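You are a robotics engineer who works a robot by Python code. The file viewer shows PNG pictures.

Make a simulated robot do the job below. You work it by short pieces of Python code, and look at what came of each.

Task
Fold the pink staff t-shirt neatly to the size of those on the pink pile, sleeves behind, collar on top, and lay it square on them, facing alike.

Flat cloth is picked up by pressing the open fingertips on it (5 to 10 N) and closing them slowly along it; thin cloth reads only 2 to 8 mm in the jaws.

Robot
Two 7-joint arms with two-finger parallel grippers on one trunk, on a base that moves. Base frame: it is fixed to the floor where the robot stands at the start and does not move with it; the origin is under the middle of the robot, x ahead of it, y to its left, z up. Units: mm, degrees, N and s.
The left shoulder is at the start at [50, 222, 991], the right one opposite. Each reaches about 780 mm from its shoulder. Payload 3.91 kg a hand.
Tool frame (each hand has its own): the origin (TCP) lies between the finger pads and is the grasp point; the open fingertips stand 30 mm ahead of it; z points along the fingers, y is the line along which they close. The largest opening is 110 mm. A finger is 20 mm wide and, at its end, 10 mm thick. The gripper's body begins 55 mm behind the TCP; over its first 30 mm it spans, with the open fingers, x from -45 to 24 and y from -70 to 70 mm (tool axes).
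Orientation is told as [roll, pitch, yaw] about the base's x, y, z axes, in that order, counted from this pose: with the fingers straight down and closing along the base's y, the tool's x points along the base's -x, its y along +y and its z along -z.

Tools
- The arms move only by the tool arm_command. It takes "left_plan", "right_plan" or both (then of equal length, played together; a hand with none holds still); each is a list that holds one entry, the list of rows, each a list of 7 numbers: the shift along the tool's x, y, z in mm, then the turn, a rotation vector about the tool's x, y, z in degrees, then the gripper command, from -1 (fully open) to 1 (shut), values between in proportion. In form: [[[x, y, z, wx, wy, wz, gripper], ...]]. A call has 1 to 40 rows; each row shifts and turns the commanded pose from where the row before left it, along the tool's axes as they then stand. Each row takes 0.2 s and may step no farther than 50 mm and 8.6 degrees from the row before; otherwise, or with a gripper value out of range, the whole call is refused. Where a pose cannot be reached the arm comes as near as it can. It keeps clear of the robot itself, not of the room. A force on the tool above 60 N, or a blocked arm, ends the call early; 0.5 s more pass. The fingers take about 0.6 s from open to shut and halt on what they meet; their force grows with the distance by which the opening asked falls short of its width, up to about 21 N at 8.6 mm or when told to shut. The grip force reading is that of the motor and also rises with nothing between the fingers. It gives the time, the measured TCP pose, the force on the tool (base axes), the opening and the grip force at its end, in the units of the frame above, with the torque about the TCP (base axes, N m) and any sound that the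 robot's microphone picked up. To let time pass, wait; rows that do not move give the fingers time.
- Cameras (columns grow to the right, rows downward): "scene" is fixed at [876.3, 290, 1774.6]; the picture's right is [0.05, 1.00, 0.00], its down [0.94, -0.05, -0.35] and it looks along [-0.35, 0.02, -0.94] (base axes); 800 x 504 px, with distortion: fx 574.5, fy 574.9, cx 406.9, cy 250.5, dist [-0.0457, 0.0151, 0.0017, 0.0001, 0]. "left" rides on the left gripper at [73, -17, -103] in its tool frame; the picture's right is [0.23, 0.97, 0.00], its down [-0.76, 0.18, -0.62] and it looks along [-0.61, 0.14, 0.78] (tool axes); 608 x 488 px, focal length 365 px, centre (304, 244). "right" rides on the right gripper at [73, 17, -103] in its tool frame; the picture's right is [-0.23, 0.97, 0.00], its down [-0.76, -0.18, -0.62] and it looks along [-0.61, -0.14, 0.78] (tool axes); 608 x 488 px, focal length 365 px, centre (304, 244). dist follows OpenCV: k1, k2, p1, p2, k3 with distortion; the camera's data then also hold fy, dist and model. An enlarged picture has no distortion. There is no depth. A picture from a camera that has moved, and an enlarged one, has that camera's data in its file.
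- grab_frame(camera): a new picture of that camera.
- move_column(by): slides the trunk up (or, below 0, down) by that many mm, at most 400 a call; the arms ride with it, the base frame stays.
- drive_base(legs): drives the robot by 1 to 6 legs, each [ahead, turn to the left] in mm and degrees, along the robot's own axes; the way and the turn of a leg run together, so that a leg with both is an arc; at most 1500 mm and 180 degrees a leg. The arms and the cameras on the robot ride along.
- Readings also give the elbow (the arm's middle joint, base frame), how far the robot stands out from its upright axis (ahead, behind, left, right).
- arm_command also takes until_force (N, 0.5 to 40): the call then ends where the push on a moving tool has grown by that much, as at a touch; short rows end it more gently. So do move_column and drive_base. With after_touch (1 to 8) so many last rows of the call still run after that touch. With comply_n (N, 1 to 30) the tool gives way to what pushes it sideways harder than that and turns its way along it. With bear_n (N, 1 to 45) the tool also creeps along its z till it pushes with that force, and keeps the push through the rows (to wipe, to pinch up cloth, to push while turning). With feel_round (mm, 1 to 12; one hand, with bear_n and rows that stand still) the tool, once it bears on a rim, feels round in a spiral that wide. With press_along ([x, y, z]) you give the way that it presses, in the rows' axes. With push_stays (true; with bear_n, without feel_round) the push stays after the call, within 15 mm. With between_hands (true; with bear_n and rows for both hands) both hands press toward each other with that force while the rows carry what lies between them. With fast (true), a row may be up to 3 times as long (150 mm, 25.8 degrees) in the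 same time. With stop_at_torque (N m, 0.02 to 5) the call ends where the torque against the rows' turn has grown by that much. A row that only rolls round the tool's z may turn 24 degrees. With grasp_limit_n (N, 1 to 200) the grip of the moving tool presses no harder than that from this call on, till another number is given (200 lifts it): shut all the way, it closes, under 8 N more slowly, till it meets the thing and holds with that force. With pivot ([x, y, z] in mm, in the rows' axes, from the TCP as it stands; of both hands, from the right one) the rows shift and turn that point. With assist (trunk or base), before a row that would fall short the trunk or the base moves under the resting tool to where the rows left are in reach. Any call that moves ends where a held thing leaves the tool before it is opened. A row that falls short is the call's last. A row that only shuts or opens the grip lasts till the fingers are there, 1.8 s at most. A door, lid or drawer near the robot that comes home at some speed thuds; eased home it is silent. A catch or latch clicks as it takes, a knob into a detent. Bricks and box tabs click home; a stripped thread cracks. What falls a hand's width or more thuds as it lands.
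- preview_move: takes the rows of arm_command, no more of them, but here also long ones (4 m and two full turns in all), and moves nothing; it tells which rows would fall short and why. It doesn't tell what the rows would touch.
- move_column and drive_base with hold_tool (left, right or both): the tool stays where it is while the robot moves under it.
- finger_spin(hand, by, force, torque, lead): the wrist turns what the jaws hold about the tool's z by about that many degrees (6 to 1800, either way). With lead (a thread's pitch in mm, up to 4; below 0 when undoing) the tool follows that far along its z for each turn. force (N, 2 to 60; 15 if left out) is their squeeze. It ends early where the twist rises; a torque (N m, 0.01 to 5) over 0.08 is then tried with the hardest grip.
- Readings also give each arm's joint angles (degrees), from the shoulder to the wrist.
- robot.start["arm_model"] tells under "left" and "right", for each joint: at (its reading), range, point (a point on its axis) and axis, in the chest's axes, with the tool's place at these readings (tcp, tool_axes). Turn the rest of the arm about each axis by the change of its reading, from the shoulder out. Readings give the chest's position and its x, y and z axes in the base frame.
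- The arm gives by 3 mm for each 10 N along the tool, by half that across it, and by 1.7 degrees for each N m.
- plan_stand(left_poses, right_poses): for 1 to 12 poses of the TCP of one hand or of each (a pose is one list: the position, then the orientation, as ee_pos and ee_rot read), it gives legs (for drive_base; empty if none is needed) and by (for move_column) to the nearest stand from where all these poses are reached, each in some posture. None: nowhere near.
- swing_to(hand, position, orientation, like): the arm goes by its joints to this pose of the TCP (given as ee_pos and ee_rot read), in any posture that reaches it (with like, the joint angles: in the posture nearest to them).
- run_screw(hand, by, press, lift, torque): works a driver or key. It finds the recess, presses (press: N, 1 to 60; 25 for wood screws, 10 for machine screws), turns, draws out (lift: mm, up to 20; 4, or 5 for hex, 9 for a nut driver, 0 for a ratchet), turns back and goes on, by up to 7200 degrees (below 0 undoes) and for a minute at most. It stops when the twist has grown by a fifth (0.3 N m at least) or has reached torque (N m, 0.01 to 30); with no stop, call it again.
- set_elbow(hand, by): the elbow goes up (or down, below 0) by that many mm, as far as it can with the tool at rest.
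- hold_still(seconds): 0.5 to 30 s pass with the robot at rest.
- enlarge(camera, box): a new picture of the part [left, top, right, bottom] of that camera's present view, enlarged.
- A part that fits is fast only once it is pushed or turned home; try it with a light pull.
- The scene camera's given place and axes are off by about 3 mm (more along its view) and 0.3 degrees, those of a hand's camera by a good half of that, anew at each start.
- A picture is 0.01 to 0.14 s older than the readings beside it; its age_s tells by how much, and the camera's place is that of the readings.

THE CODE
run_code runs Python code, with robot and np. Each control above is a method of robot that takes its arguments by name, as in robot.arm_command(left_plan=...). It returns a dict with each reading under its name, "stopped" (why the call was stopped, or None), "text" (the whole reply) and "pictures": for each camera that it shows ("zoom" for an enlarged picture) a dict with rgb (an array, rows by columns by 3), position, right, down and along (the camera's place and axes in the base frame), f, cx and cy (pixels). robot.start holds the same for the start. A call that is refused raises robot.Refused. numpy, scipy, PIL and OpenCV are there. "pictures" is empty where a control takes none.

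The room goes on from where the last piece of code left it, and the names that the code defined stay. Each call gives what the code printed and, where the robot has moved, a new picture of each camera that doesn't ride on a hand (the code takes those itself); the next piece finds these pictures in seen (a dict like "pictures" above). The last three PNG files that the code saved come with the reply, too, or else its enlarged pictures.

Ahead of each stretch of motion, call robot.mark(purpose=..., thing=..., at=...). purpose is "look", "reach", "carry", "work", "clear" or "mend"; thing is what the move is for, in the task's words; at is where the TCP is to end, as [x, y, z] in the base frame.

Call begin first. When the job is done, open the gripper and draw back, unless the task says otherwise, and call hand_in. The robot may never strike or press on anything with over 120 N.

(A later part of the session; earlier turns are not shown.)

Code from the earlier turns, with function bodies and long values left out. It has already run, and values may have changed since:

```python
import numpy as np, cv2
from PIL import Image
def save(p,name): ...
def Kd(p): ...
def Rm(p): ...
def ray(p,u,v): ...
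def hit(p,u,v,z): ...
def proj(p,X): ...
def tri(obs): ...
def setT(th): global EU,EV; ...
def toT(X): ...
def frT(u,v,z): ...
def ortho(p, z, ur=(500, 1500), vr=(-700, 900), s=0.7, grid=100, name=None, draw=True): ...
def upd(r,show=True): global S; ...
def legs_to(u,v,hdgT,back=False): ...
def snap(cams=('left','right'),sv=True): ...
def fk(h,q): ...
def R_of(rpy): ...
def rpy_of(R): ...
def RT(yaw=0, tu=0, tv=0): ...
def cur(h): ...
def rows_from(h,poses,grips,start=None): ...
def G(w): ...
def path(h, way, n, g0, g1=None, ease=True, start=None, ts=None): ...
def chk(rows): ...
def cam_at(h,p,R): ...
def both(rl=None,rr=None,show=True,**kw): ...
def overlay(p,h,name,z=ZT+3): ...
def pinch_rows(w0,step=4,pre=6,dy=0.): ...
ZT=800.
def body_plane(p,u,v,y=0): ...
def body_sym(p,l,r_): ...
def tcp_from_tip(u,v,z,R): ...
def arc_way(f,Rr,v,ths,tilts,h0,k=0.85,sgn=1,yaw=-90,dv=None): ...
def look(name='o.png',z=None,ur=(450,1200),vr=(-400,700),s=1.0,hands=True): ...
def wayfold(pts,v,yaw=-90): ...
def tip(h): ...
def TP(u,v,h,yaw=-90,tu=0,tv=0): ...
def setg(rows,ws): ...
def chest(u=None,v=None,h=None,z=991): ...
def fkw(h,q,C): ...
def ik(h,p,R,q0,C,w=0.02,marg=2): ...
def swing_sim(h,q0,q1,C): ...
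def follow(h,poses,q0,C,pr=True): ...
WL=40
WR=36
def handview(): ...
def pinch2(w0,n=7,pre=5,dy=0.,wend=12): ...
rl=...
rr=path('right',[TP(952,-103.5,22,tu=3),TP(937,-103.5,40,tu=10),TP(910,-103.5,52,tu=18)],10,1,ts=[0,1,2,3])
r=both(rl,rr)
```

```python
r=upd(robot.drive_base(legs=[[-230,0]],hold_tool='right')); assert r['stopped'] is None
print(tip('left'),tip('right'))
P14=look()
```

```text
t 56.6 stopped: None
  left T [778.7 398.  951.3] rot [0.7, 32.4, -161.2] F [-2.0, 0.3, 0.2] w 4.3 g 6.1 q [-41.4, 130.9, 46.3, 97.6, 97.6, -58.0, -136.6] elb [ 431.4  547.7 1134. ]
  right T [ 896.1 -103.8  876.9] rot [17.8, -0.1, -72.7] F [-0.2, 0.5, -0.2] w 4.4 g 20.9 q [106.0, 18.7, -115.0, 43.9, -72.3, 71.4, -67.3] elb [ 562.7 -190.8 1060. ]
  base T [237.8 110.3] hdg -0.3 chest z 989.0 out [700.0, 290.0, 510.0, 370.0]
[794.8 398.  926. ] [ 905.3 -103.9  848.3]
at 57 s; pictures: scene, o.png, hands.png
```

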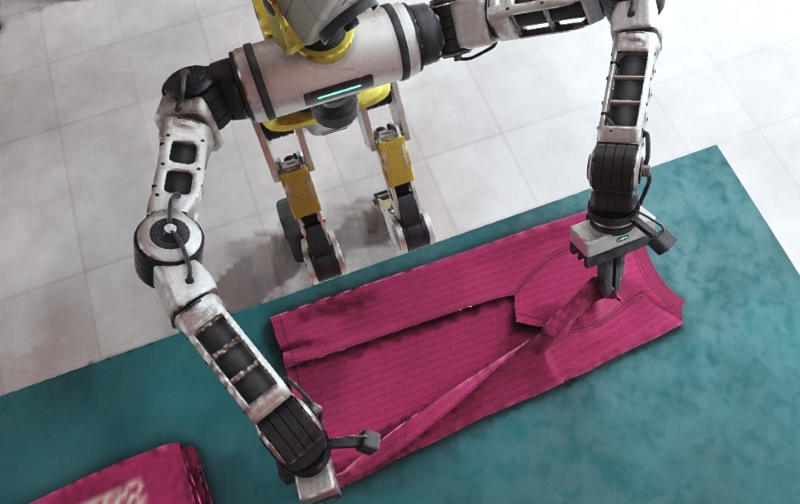

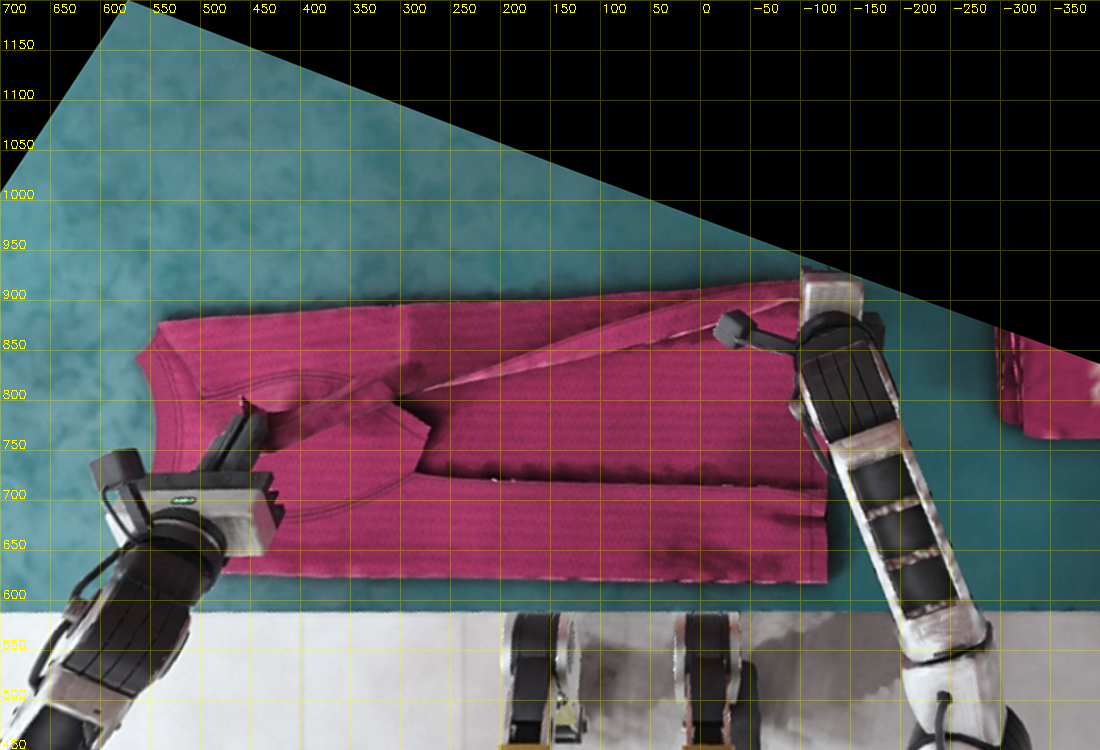

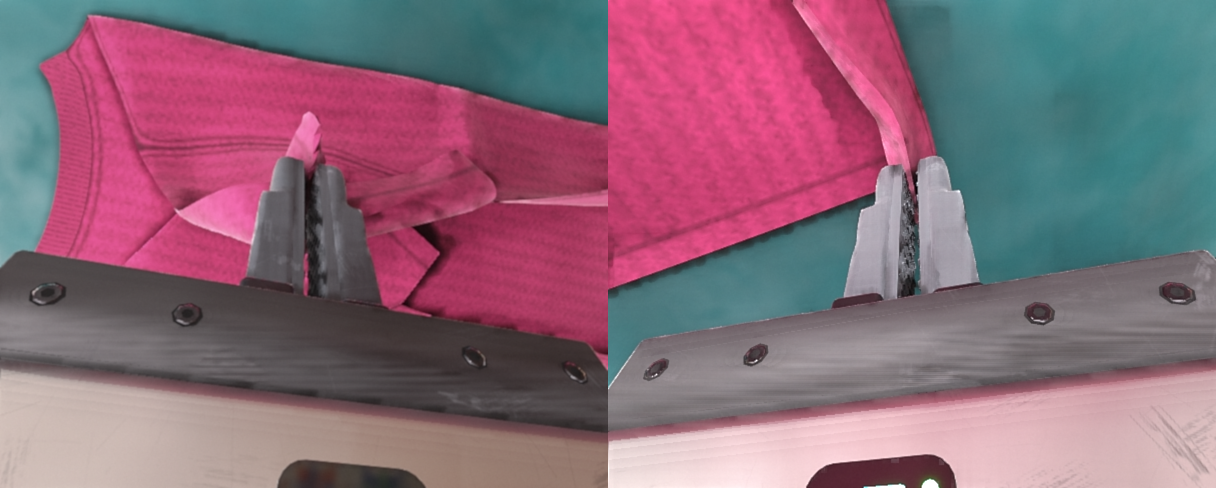

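```python
w=[TP(835,398,165,yaw=-179,tu=36),TP(895,398,178,yaw=-179,tu=42),TP(935,398,168,yaw=-179,tu=46)]
rl=path('left',w,8,1,ts=[0,1,2,3]); print(chk(rl))
robot.mark(purpose='mend',thing='pink staff t-shirt (far fold line)',at=list(w[-1][0]))
r=both(rl,None); assert r is not None
P15=look()
```

```text
(27.5, 2.7)
t 59.3 stopped: None
  left T [913.2 398.1 989.1] rot [0.8, 46.1, -161.2] F [-1.5, 0.5, -0.5] w 4.2 g 6.1 q [-55.6, 145.6, 52.1, 66.0, 100.2, -45.6, -148.2] elb [ 501.7  487.8 1123. ]
  right T [ 896.  -103.7  876.9] rot [17.8, -0.1, -72.7] F [-0.2, 0.3, -0.3] w 4.3 g 21.2 q [106.0, 18.7, -115.0, 43.9, -72.3, 71.4, -67.3] elb [ 562.7 -190.8 1060. ]
  base T [237.8 110.3] hdg -0.3 chest z 989.0 out [710.0, 290.0, 450.0, 370.0]
at 60 s; pictures: scene, o.png, hands.png
```

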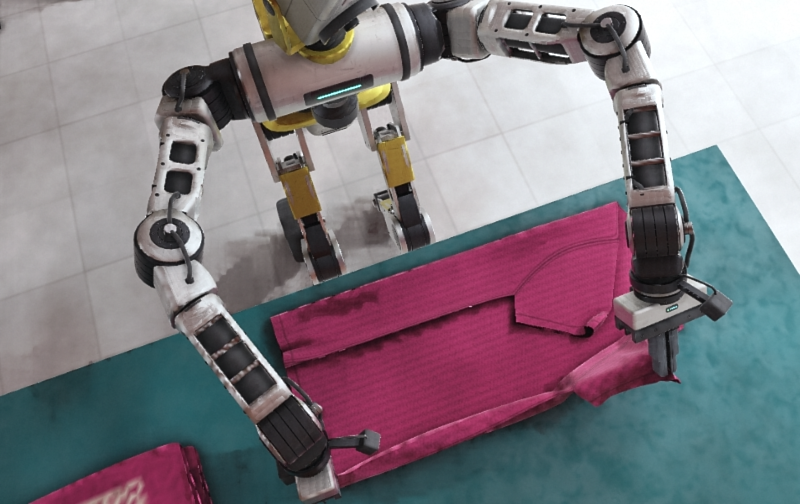

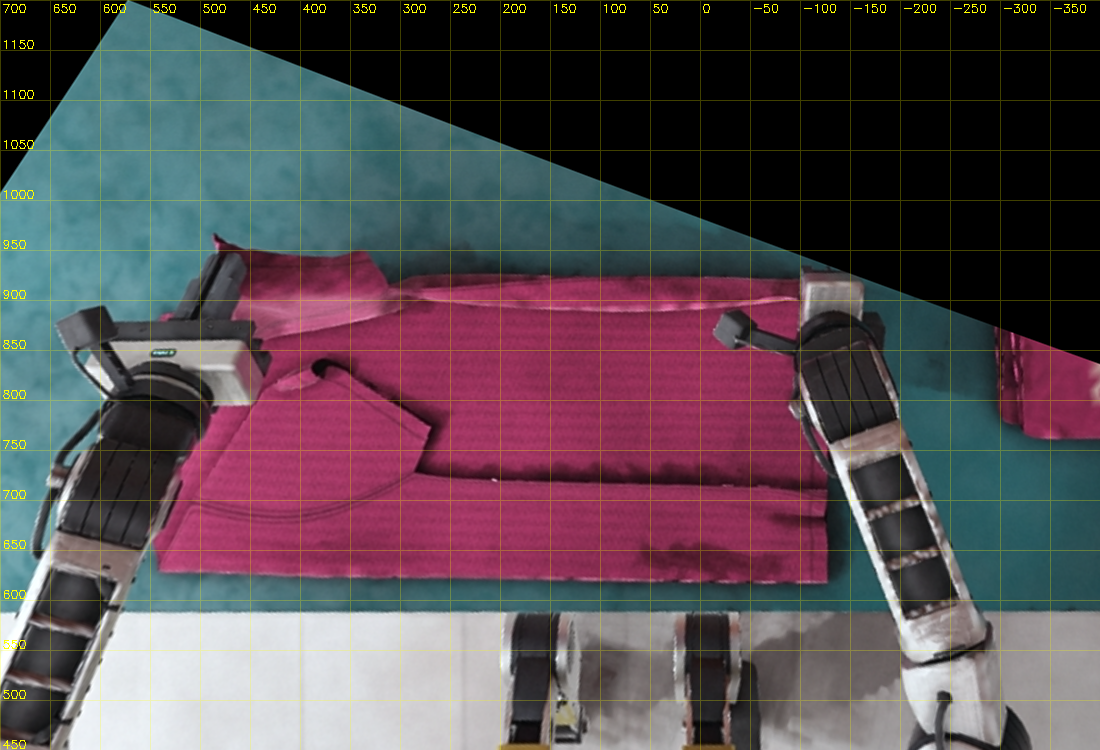

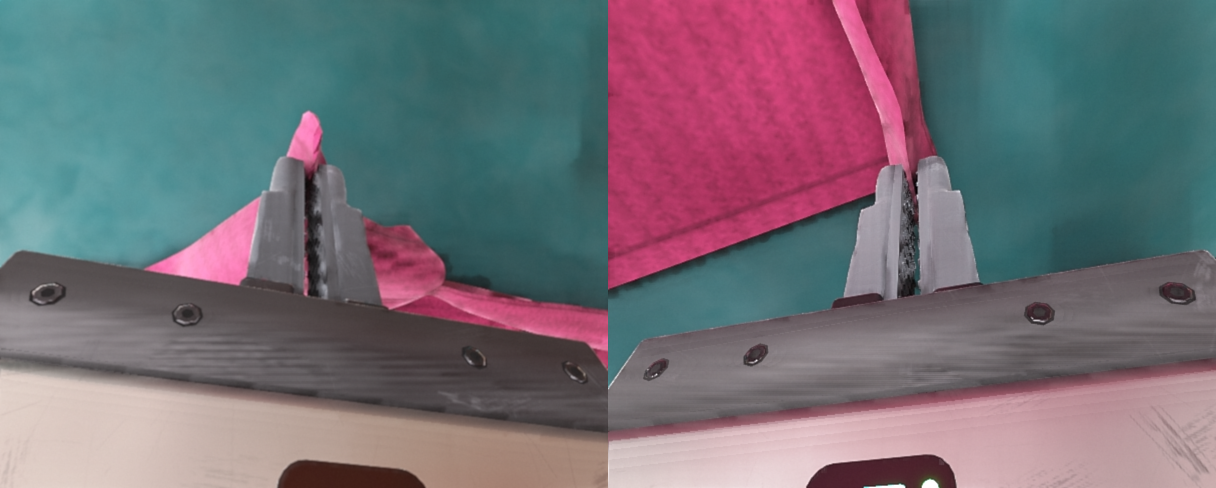

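```python
ZA=robot.enlarge(camera='scene',box=[530,290,740,422])['pictures']['zoom']; save(ZA,'z1.png')
ortho(P14['left'],ZT+8,ur=(700,950),vr=(220,600),s=2.4,grid=50,name='z2.png');
```

```text
at 60 s; pictures: z1.png, z2.png
```

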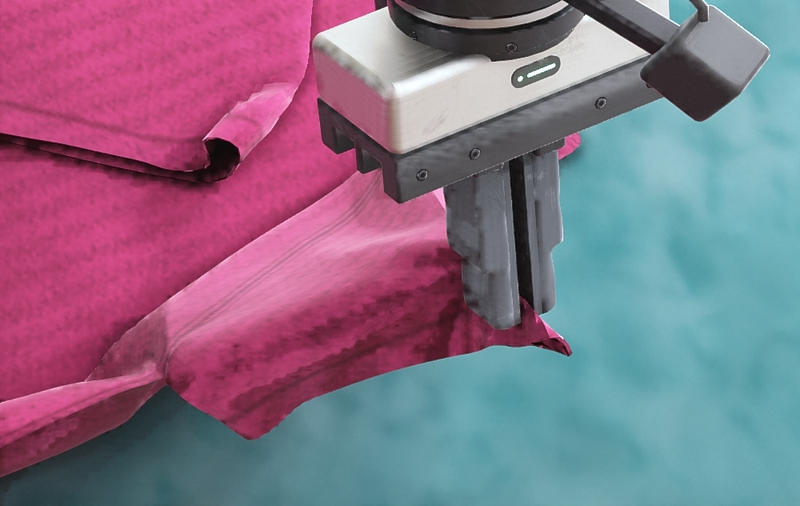

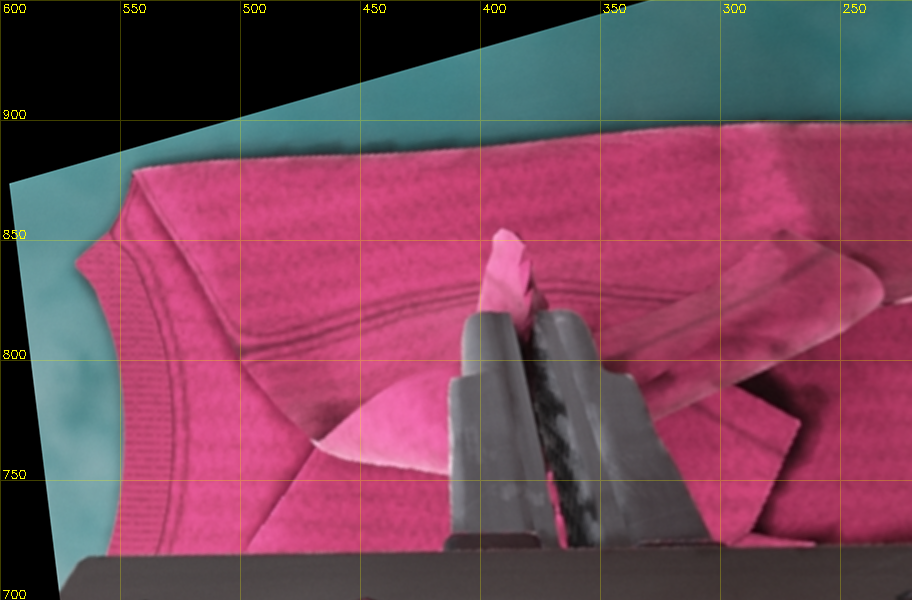

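```python
w=[TP(962,398,200,yaw=-179,tu=54),TP(1003,398,180,yaw=-179,tu=63)]
rl=path('left',w,6,1,ts=[0,1,2]); print(chk(rl))
robot.mark(purpose='mend',thing='pink staff t-shirt (far fold line)',at=list(w[-1][0]))
r=both(rl,None); assert r is not None
P16=look()
ZA=robot.enlarge(camera='scene',box=[530,290,740,422])['pictures']['zoom']; save(ZA,'z1.png')
```

```text
(16.8, 3.6)
NOT RUN: left hand would fall short: row 6 (row 6: joint 1, 2 at its end (1 is at the shoulder); short by 8.0 mm and 1.0 degrees; another posture of the arm reaches the last pose; with assist the robot looks for a place from which the rows are in reach)
Traceback (most recent call last):
  File "code36", line 5, in <module>
    r=both(rl,None); assert r is not None
                            ^^^^^^^^^^^^^
AssertionError
at 60 s; pictures: scene
```

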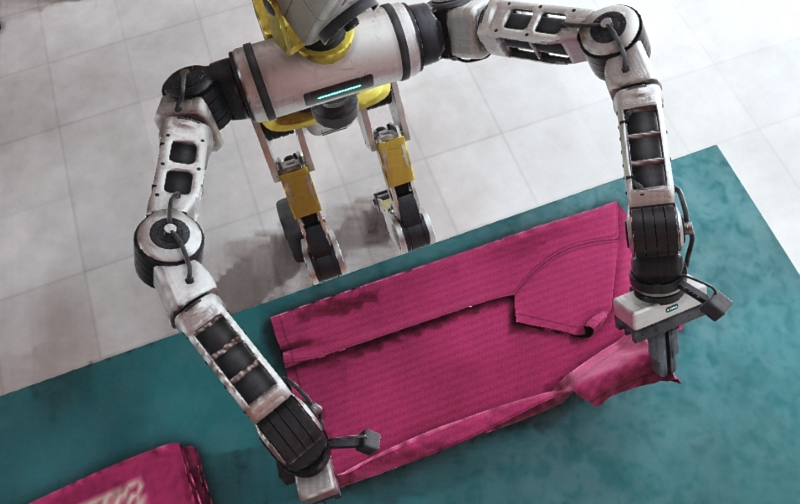

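```python
w=[TP(960,398,200,yaw=-179,tu=56),TP(996,398,184,yaw=-179,tu=67)]
rl=path('left',w,6,1,ts=[0,1,2]); print(chk(rl))
r=both(rl,None); assert r is not None
P16=look()
ZA=robot.enlarge(camera='scene',box=[530,290,740,422])['pictures']['zoom']; save(ZA,'z1.png')
```

```text
(14.5, 4.4)
t 61.4 stopped: None
  left T [968.2 397.3 995.7] rot [2.9, 67.0, -159.4] F [-1.9, 0.9, -1.9] w 4.2 g 6.4 q [-62.5, 146.6, 52.7, 63.6, 70.0, -25.2, -123.3] elb [ 518.9  482.4 1097. ]
  right T [ 895.9 -103.7  877. ] rot [17.8, -0.1, -72.7] F [-0.2, -0.5, -0.9] w 4.4 g 20.8 q [106.0, 18.8, -115.0, 44.0, -72.4, 71.3, -67.3] elb [ 562.7 -190.8 1061. ]
  base T [237.7 110.3] hdg -0.3 chest z 989.4 out [760.0, 290.0, 440.0, 370.0]
at 62 s; pictures: scene, o.png, hands.png, z1.png
```

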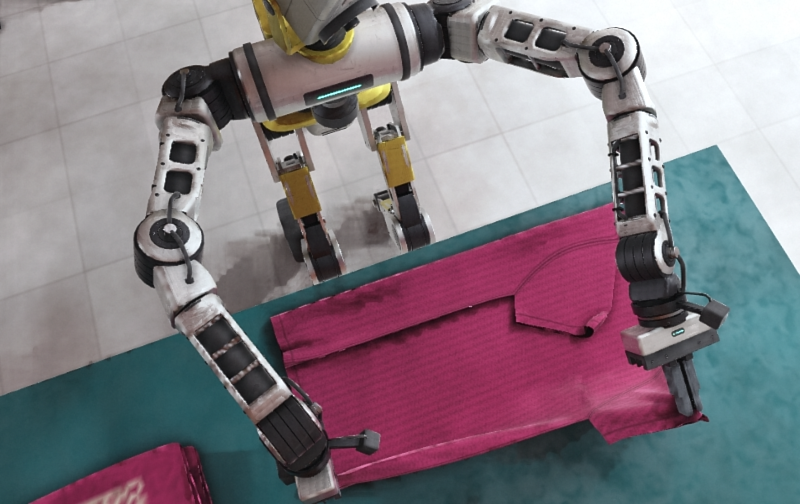

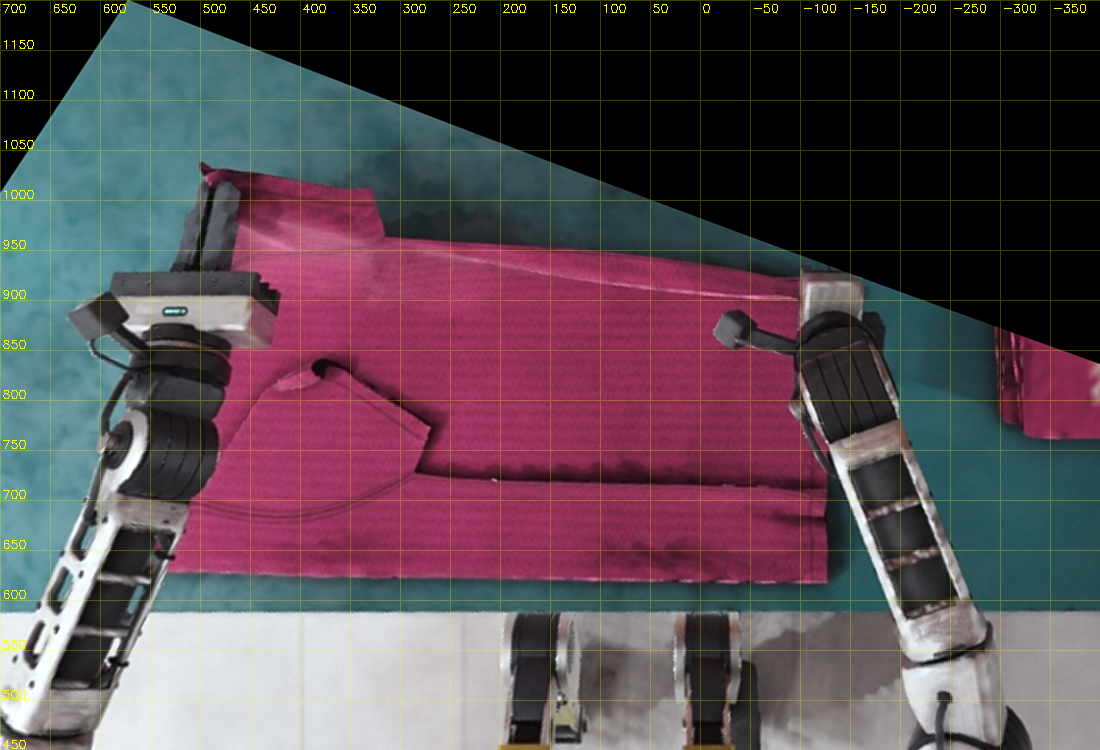

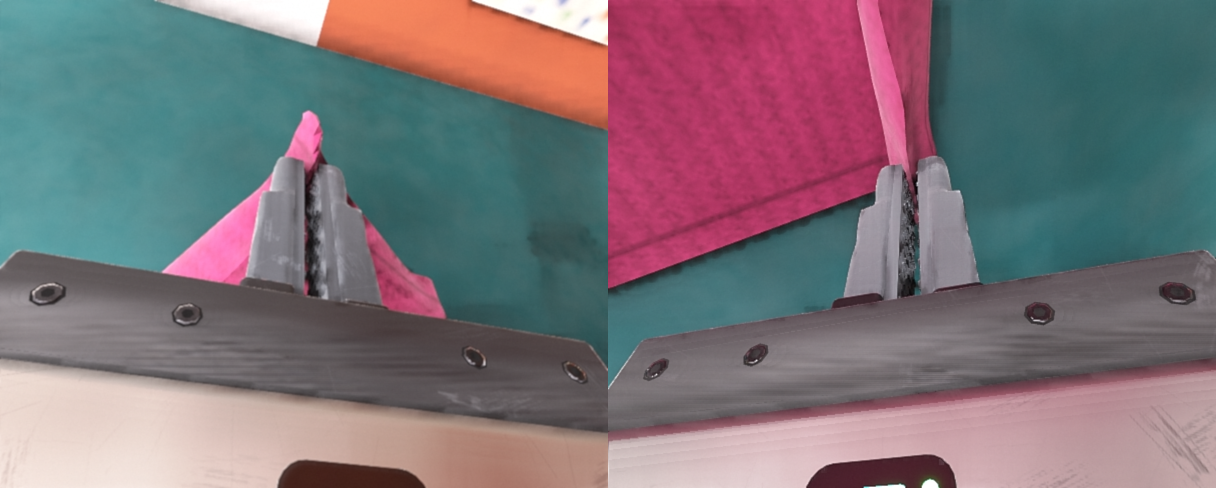

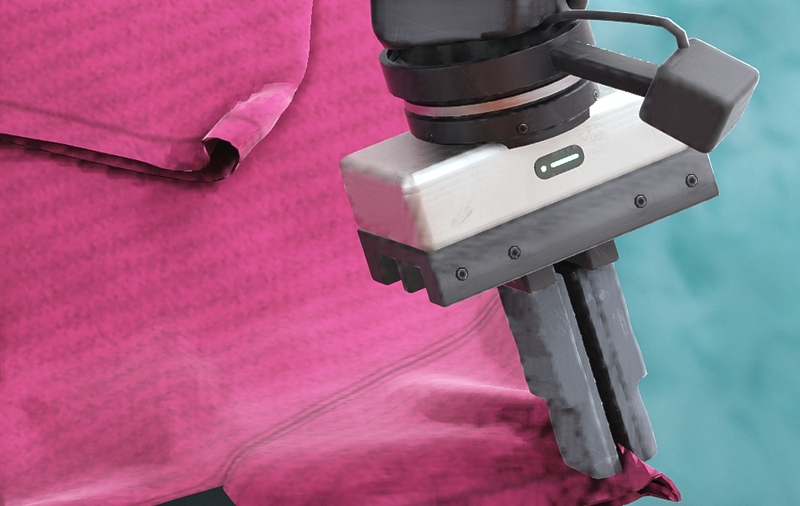

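```python
w=[TP(930,398,180,yaw=-179,tu=69),TP(860,398,122,yaw=-179,tu=71),TP(792,398,62,yaw=-179,tu=73)]
rl=path('left',w,13,1,ts=[0,0.8,1.9,3])
rr=path('right',[TP(885,-103.5,44,tu=28),TP(864,-103.5,35,tu=38),TP(847,-103.5,25,tu=47)],13,1,ts=[0,1,2,3]); print(chk(rl),chk(rr))
robot.mark(purpose='work',thing='pink staff t-shirt (fold far side)',at=list(w[-1][0]))
r=both(rl,rr); assert r is not None
P17=look()
```

```text
(25.7, 0.6) (8.2, 2.8)
t 65.0 stopped: None
  left T [763.3 398.5 871.2] rot [3.8, 72.6, -158.6] F [-2.6, 1.5, -0.9] w 4.2 g 6.0 q [-52.1, 118.8, 31.3, 124.0, 0.0, -50.0, -64.5] elb [ 415.9  588.2 1069. ]
  right T [ 824.6 -103.9  846. ] rot [47.0, 0.1, -72.5] F [1.7, 0.4, -1.8] w 4.2 g 20.7 q [113.7, 42.8, -124.6, 101.4, -125.5, 47.8, -11.6] elb [ 498.4 -301.6 1071. ]
  base T [237.8 110.2] hdg -0.3 chest z 989.0 out [620.0, 290.0, 550.0, 490.0]
at 65 s; pictures: scene, o.png, hands.png
```

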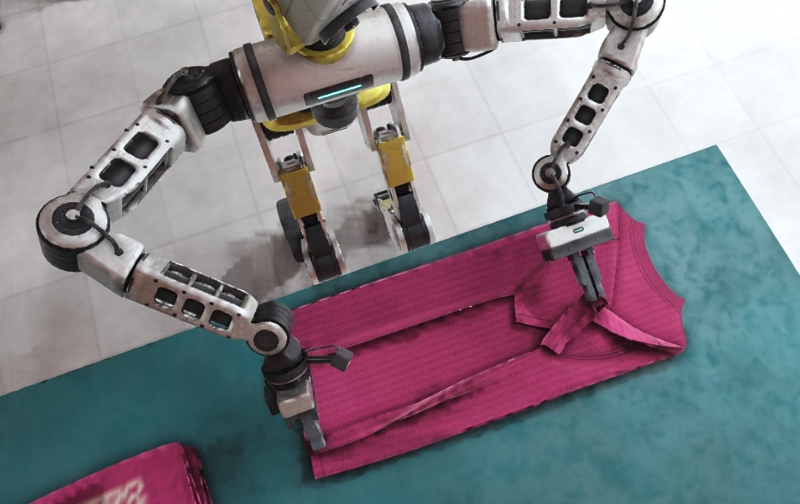

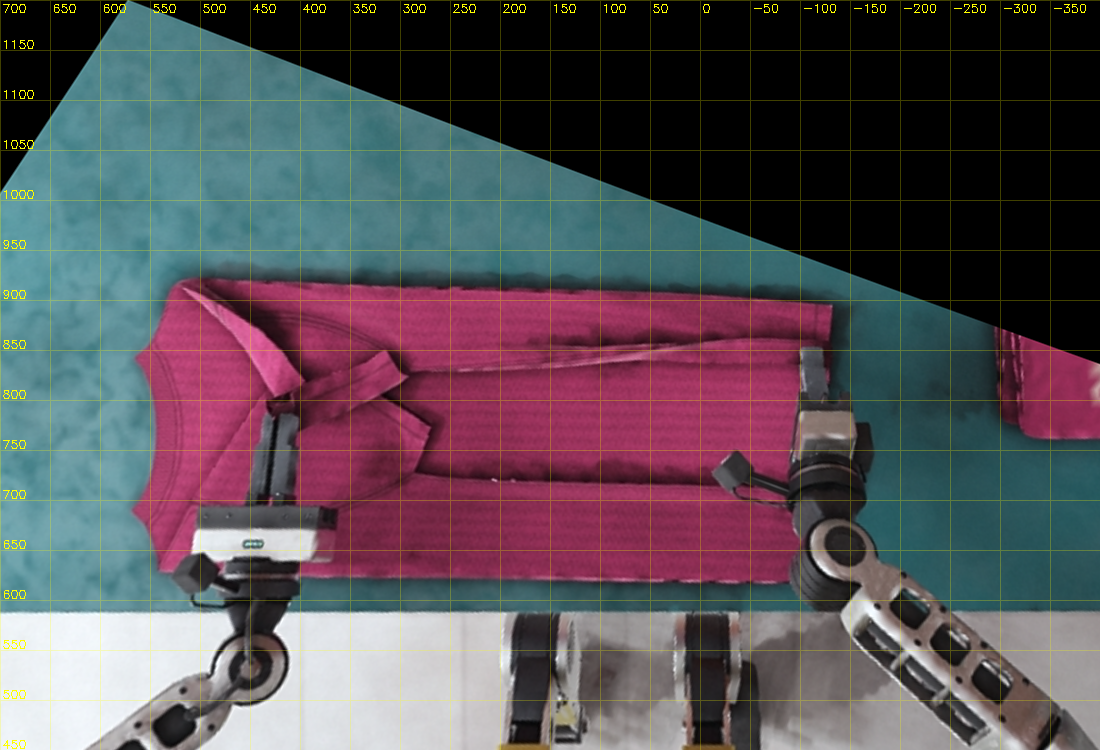

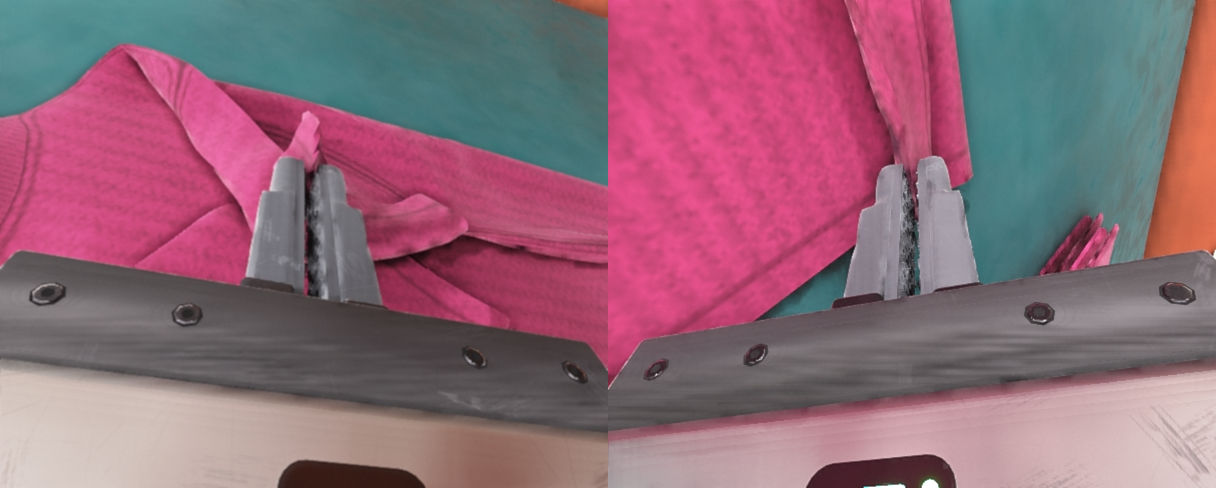

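```python
w=[TP(752,396,44,yaw=-179,tu=75)]
rl=path('left',w,5,1); print(chk(rl))
robot.mark(purpose='work',thing='pink staff t-shirt (fold far side)',at=list(w[-1][0]))
r=both(rl,None); assert r is not None
P18=look()
ZA=robot.enlarge(camera='scene',box=[500,260,710,392])['pictures']['zoom']; save(ZA,'z1.png')
```

```text
(10.9, 0.6)
t 66.5 stopped: None
  left T [723.2 396.8 851.9] rot [3.8, 75.2, -158.5] F [-0.6, 2.0, -0.8] w 4.2 g 6.2 q [-52.9, 115.2, 25.6, 131.5, -11.2, -57.5, -60.0] elb [ 403.4  598.5 1056. ]
  right T [ 824.8 -103.6  845.9] rot [47.0, 0.1, -72.5] F [1.4, 0.5, -1.7] w 4.2 g 21.0 q [113.6, 42.7, -124.6, 101.4, -125.5, 47.8, -11.7] elb [ 499.4 -301.9 1071. ]
  base T [237.8 110.3] hdg -0.3 chest z 989.5 out [620.0, 290.0, 560.0, 490.0]
at 68 s; pictures: scene, o.png, hands.png, z1.png
```

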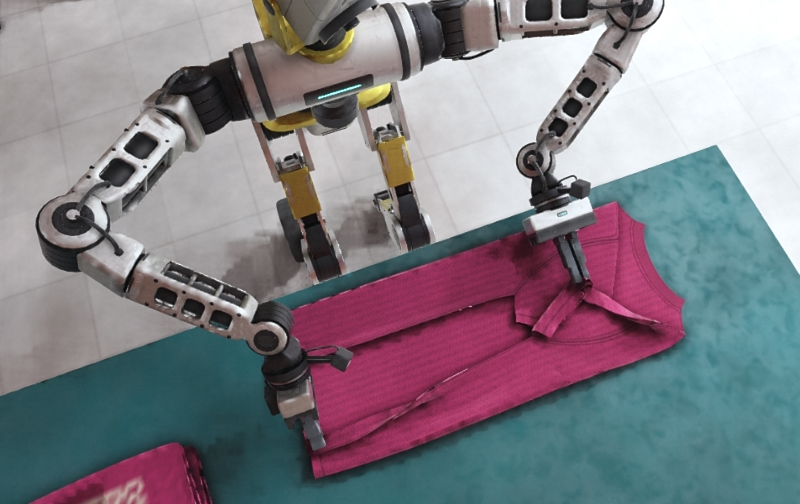

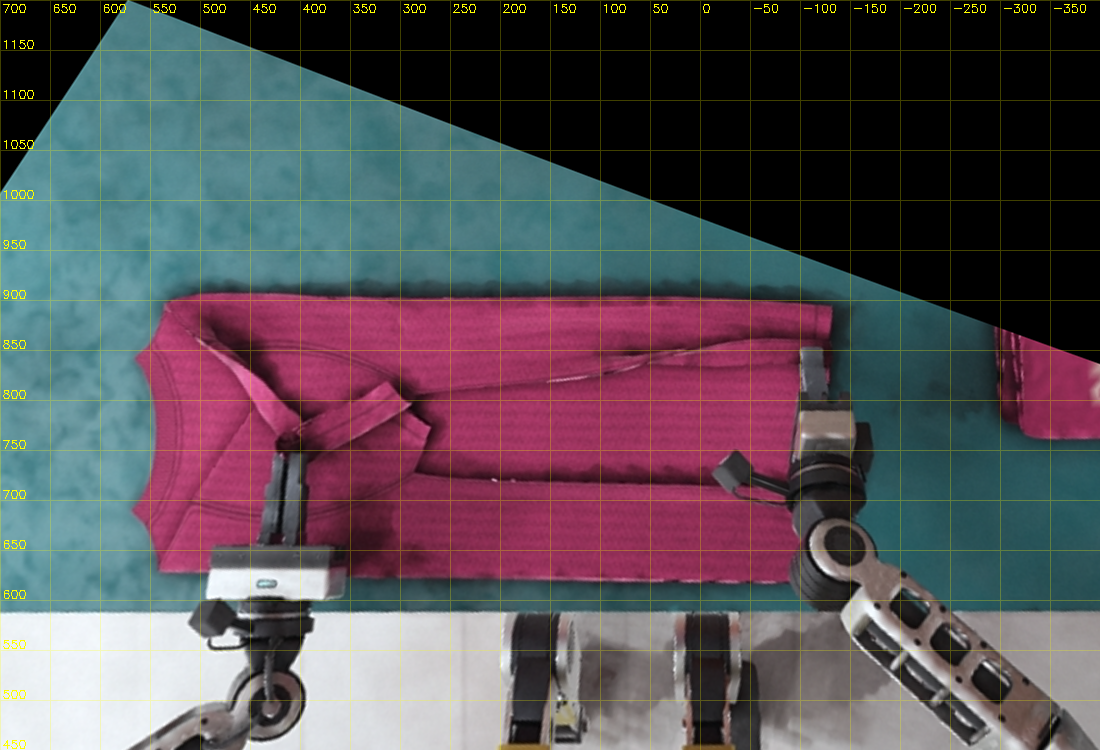

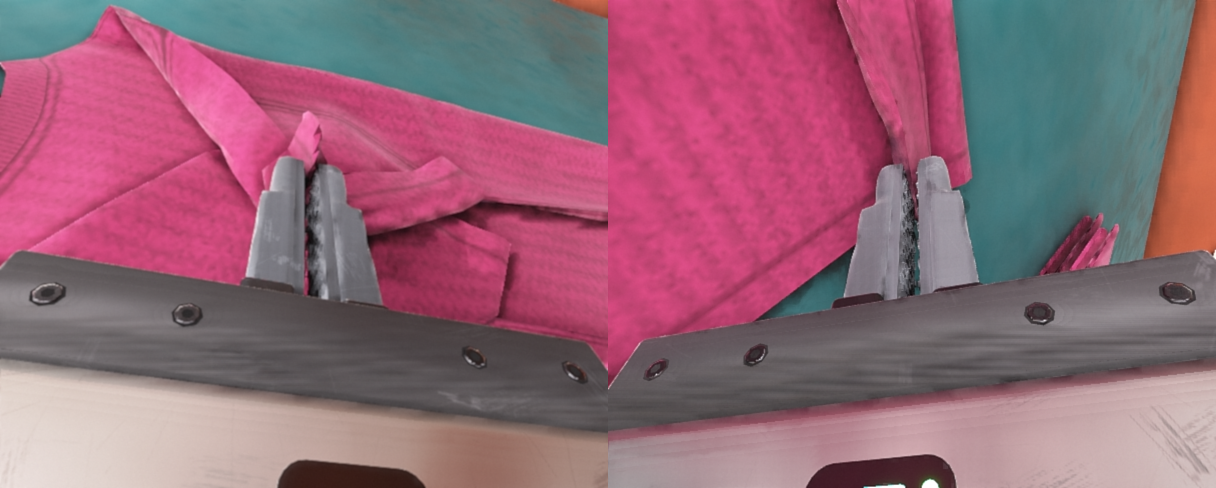

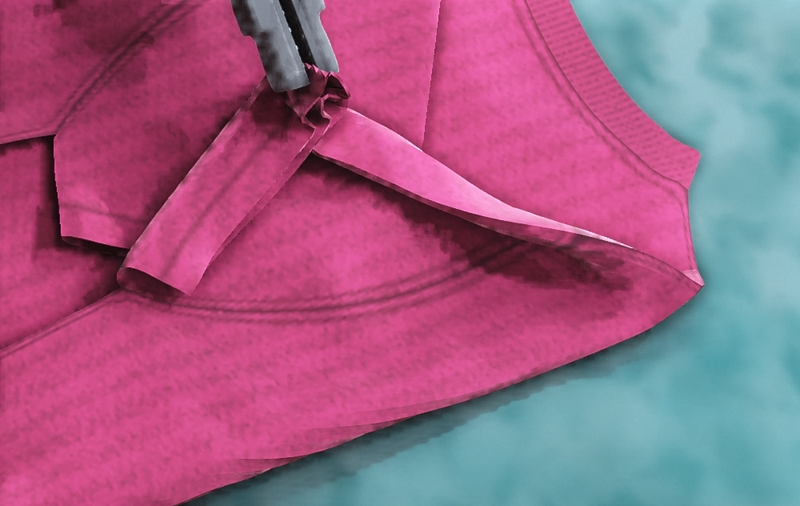

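```python
rl=setg(path('left',[TP(745,396,44,yaw=-179,tu=74),TP(722,396,46,yaw=-179,tu=68)],6,1,ts=[0,1,2],ease=False),[14,24,34,44,50,50])
rr=setg(path('right',[TP(844,-103.5,31,tu=47),TP(827,-103.5,34,tu=45)],6,1,ts=[0,1,2],ease=False),[16,26,36,44,48,48])
print(chk(rl),chk(rr))
robot.mark(purpose='clear',thing='pink staff t-shirt (far side)',at=list(TP(722,396,46,yaw=-179,tu=68)[0]))
r=both(rl,rr); assert r is not None
P19=look()
ZA=robot.enlarge(camera='scene',box=[500,260,710,392])['pictures']['zoom']; save(ZA,'z1.png')
```

```text
(9.6, 2.0) (7.4, 0.7)
t 69.8 stopped: None
  left T [694.6 395.8 856.7] rot [1.3, 67.9, -161.1] F [-0.6, 1.4, -0.9] w 50.2 g 0.0 q [-41.0, 111.9, 19.2, 137.5, 2.0, -54.6, -69.9] elb [ 376.4  605.9 1066. ]
  right T [ 806.1 -103.3  854.6] rot [45.1, 0.0, -72.5] F [0.9, 1.1, -1.9] w 48.2 g 0.0 q [116.0, 44.6, -124.2, 105.2, -122.4, 50.5, -13.2] elb [ 489.7 -309.4 1077. ]
  base T [237.8 110.3] hdg -0.3 chest z 989.5 out [620.0, 290.0, 570.0, 490.0]
at 70 s; pictures: scene, o.png, hands.png, z1.png
```

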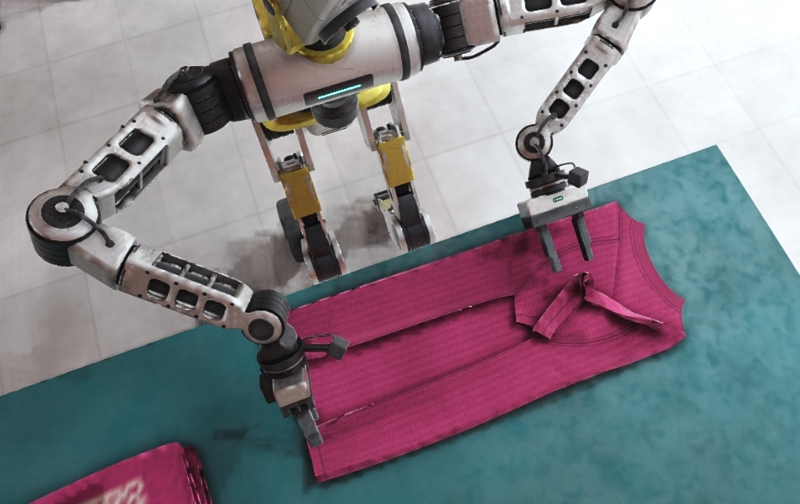

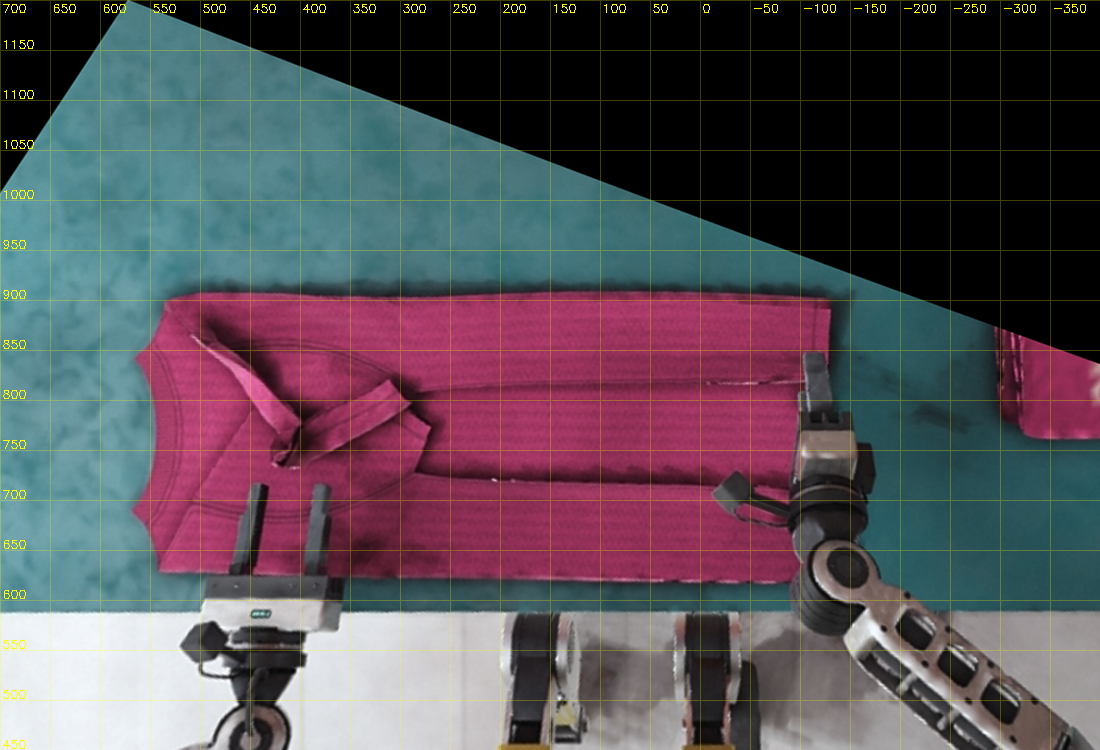

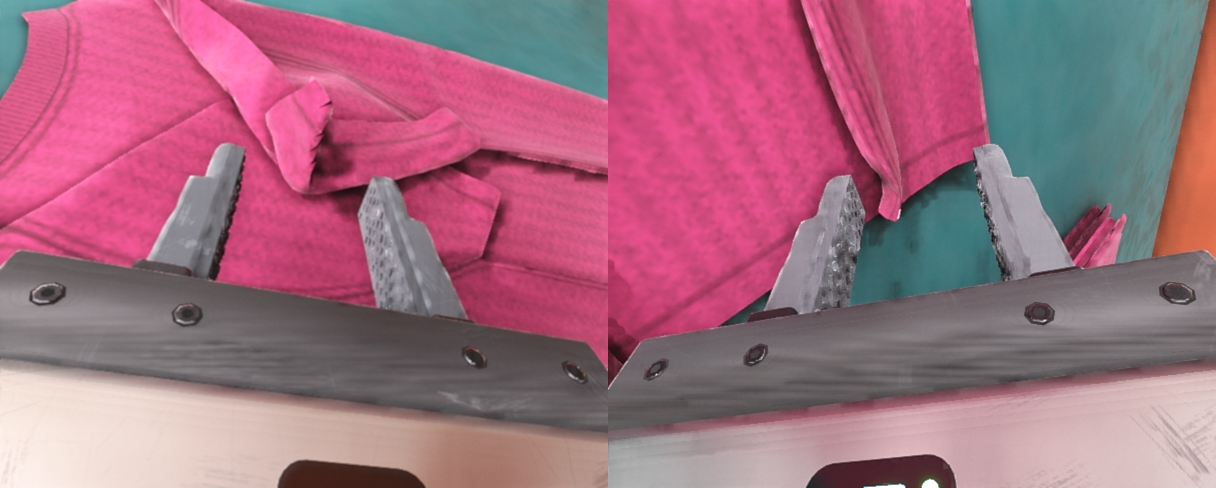

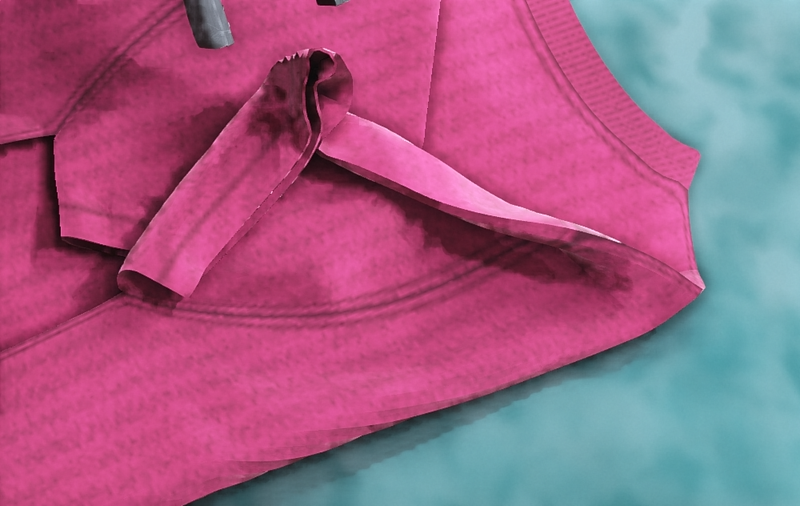

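```python
Y=-179
a=[TP(745,398,85,yaw=Y,tu=52),TP(805,400,78,yaw=Y,tu=30),TP(818,400,38,yaw=Y,tu=15)]
rl1=setg(path('left',a,10,0,ts=[0,1,2,3]),[50,44,36,28,22])
b=[TP(765,400,31,yaw=Y,tu=12),TP(718,400,21,yaw=Y,tu=10),TP(662,400,17,yaw=Y,tu=8),TP(640,400,45,yaw=Y,tu=8)]
rl2=setg(path('left',b,13,0,start=a[-1],ts=[0,1,2,3,3.6]),[22])
c=[TP(810,-103.5,27,tu=32),TP(788,-103.5,19,tu=15),TP(752,-103.5,15,tu=0),TP(735,-103.5,60,tu=0)]
rr=setg(path('right',c,23,0,ts=[0,1,2,3,4]),[48])
rl=rl1+rl2; print(chk(rl),chk(rr))
robot.mark(purpose='work',thing='pink staff t-shirt (smooth far cuff and hem)',at=list(b[-1][0]))
r=both(rl,rr); assert r is not None
P20=look()
ZA=robot.enlarge(camera='scene',box=[490,220,730,372])['pictures']['zoom']; save(ZA,'z1.png')
```

```text
(28.5, 8.0) (8.9, 3.6)
t 74.9 stopped: None
  left T [635.3 400.  875.4] rot [0.3, 8.1, -161.3] F [-1.4, -0.5, -1.1] w 22.1 g 0.1 q [-30.5, 123.6, 32.3, 117.3, 109.0, -69.0, -135.1] elb [ 387.4  574.2 1130. ]
  right T [ 735.  -103.6  890.4] rot [0.1, 0.1, -72.5] F [-0.1, -0.1, -1.7] w 48.2 g 0.1 q [119.2, 37.1, -117.2, 84.7, -66.3, 84.0, -49.3] elb [ 505.  -277.5 1102. ]
  base T [237.8 110.3] hdg -0.3 chest z 988.7 out [560.0, 290.0, 540.0, 460.0]
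at 75 s; pictures: scene, o.png, hands.png, z1.png
```

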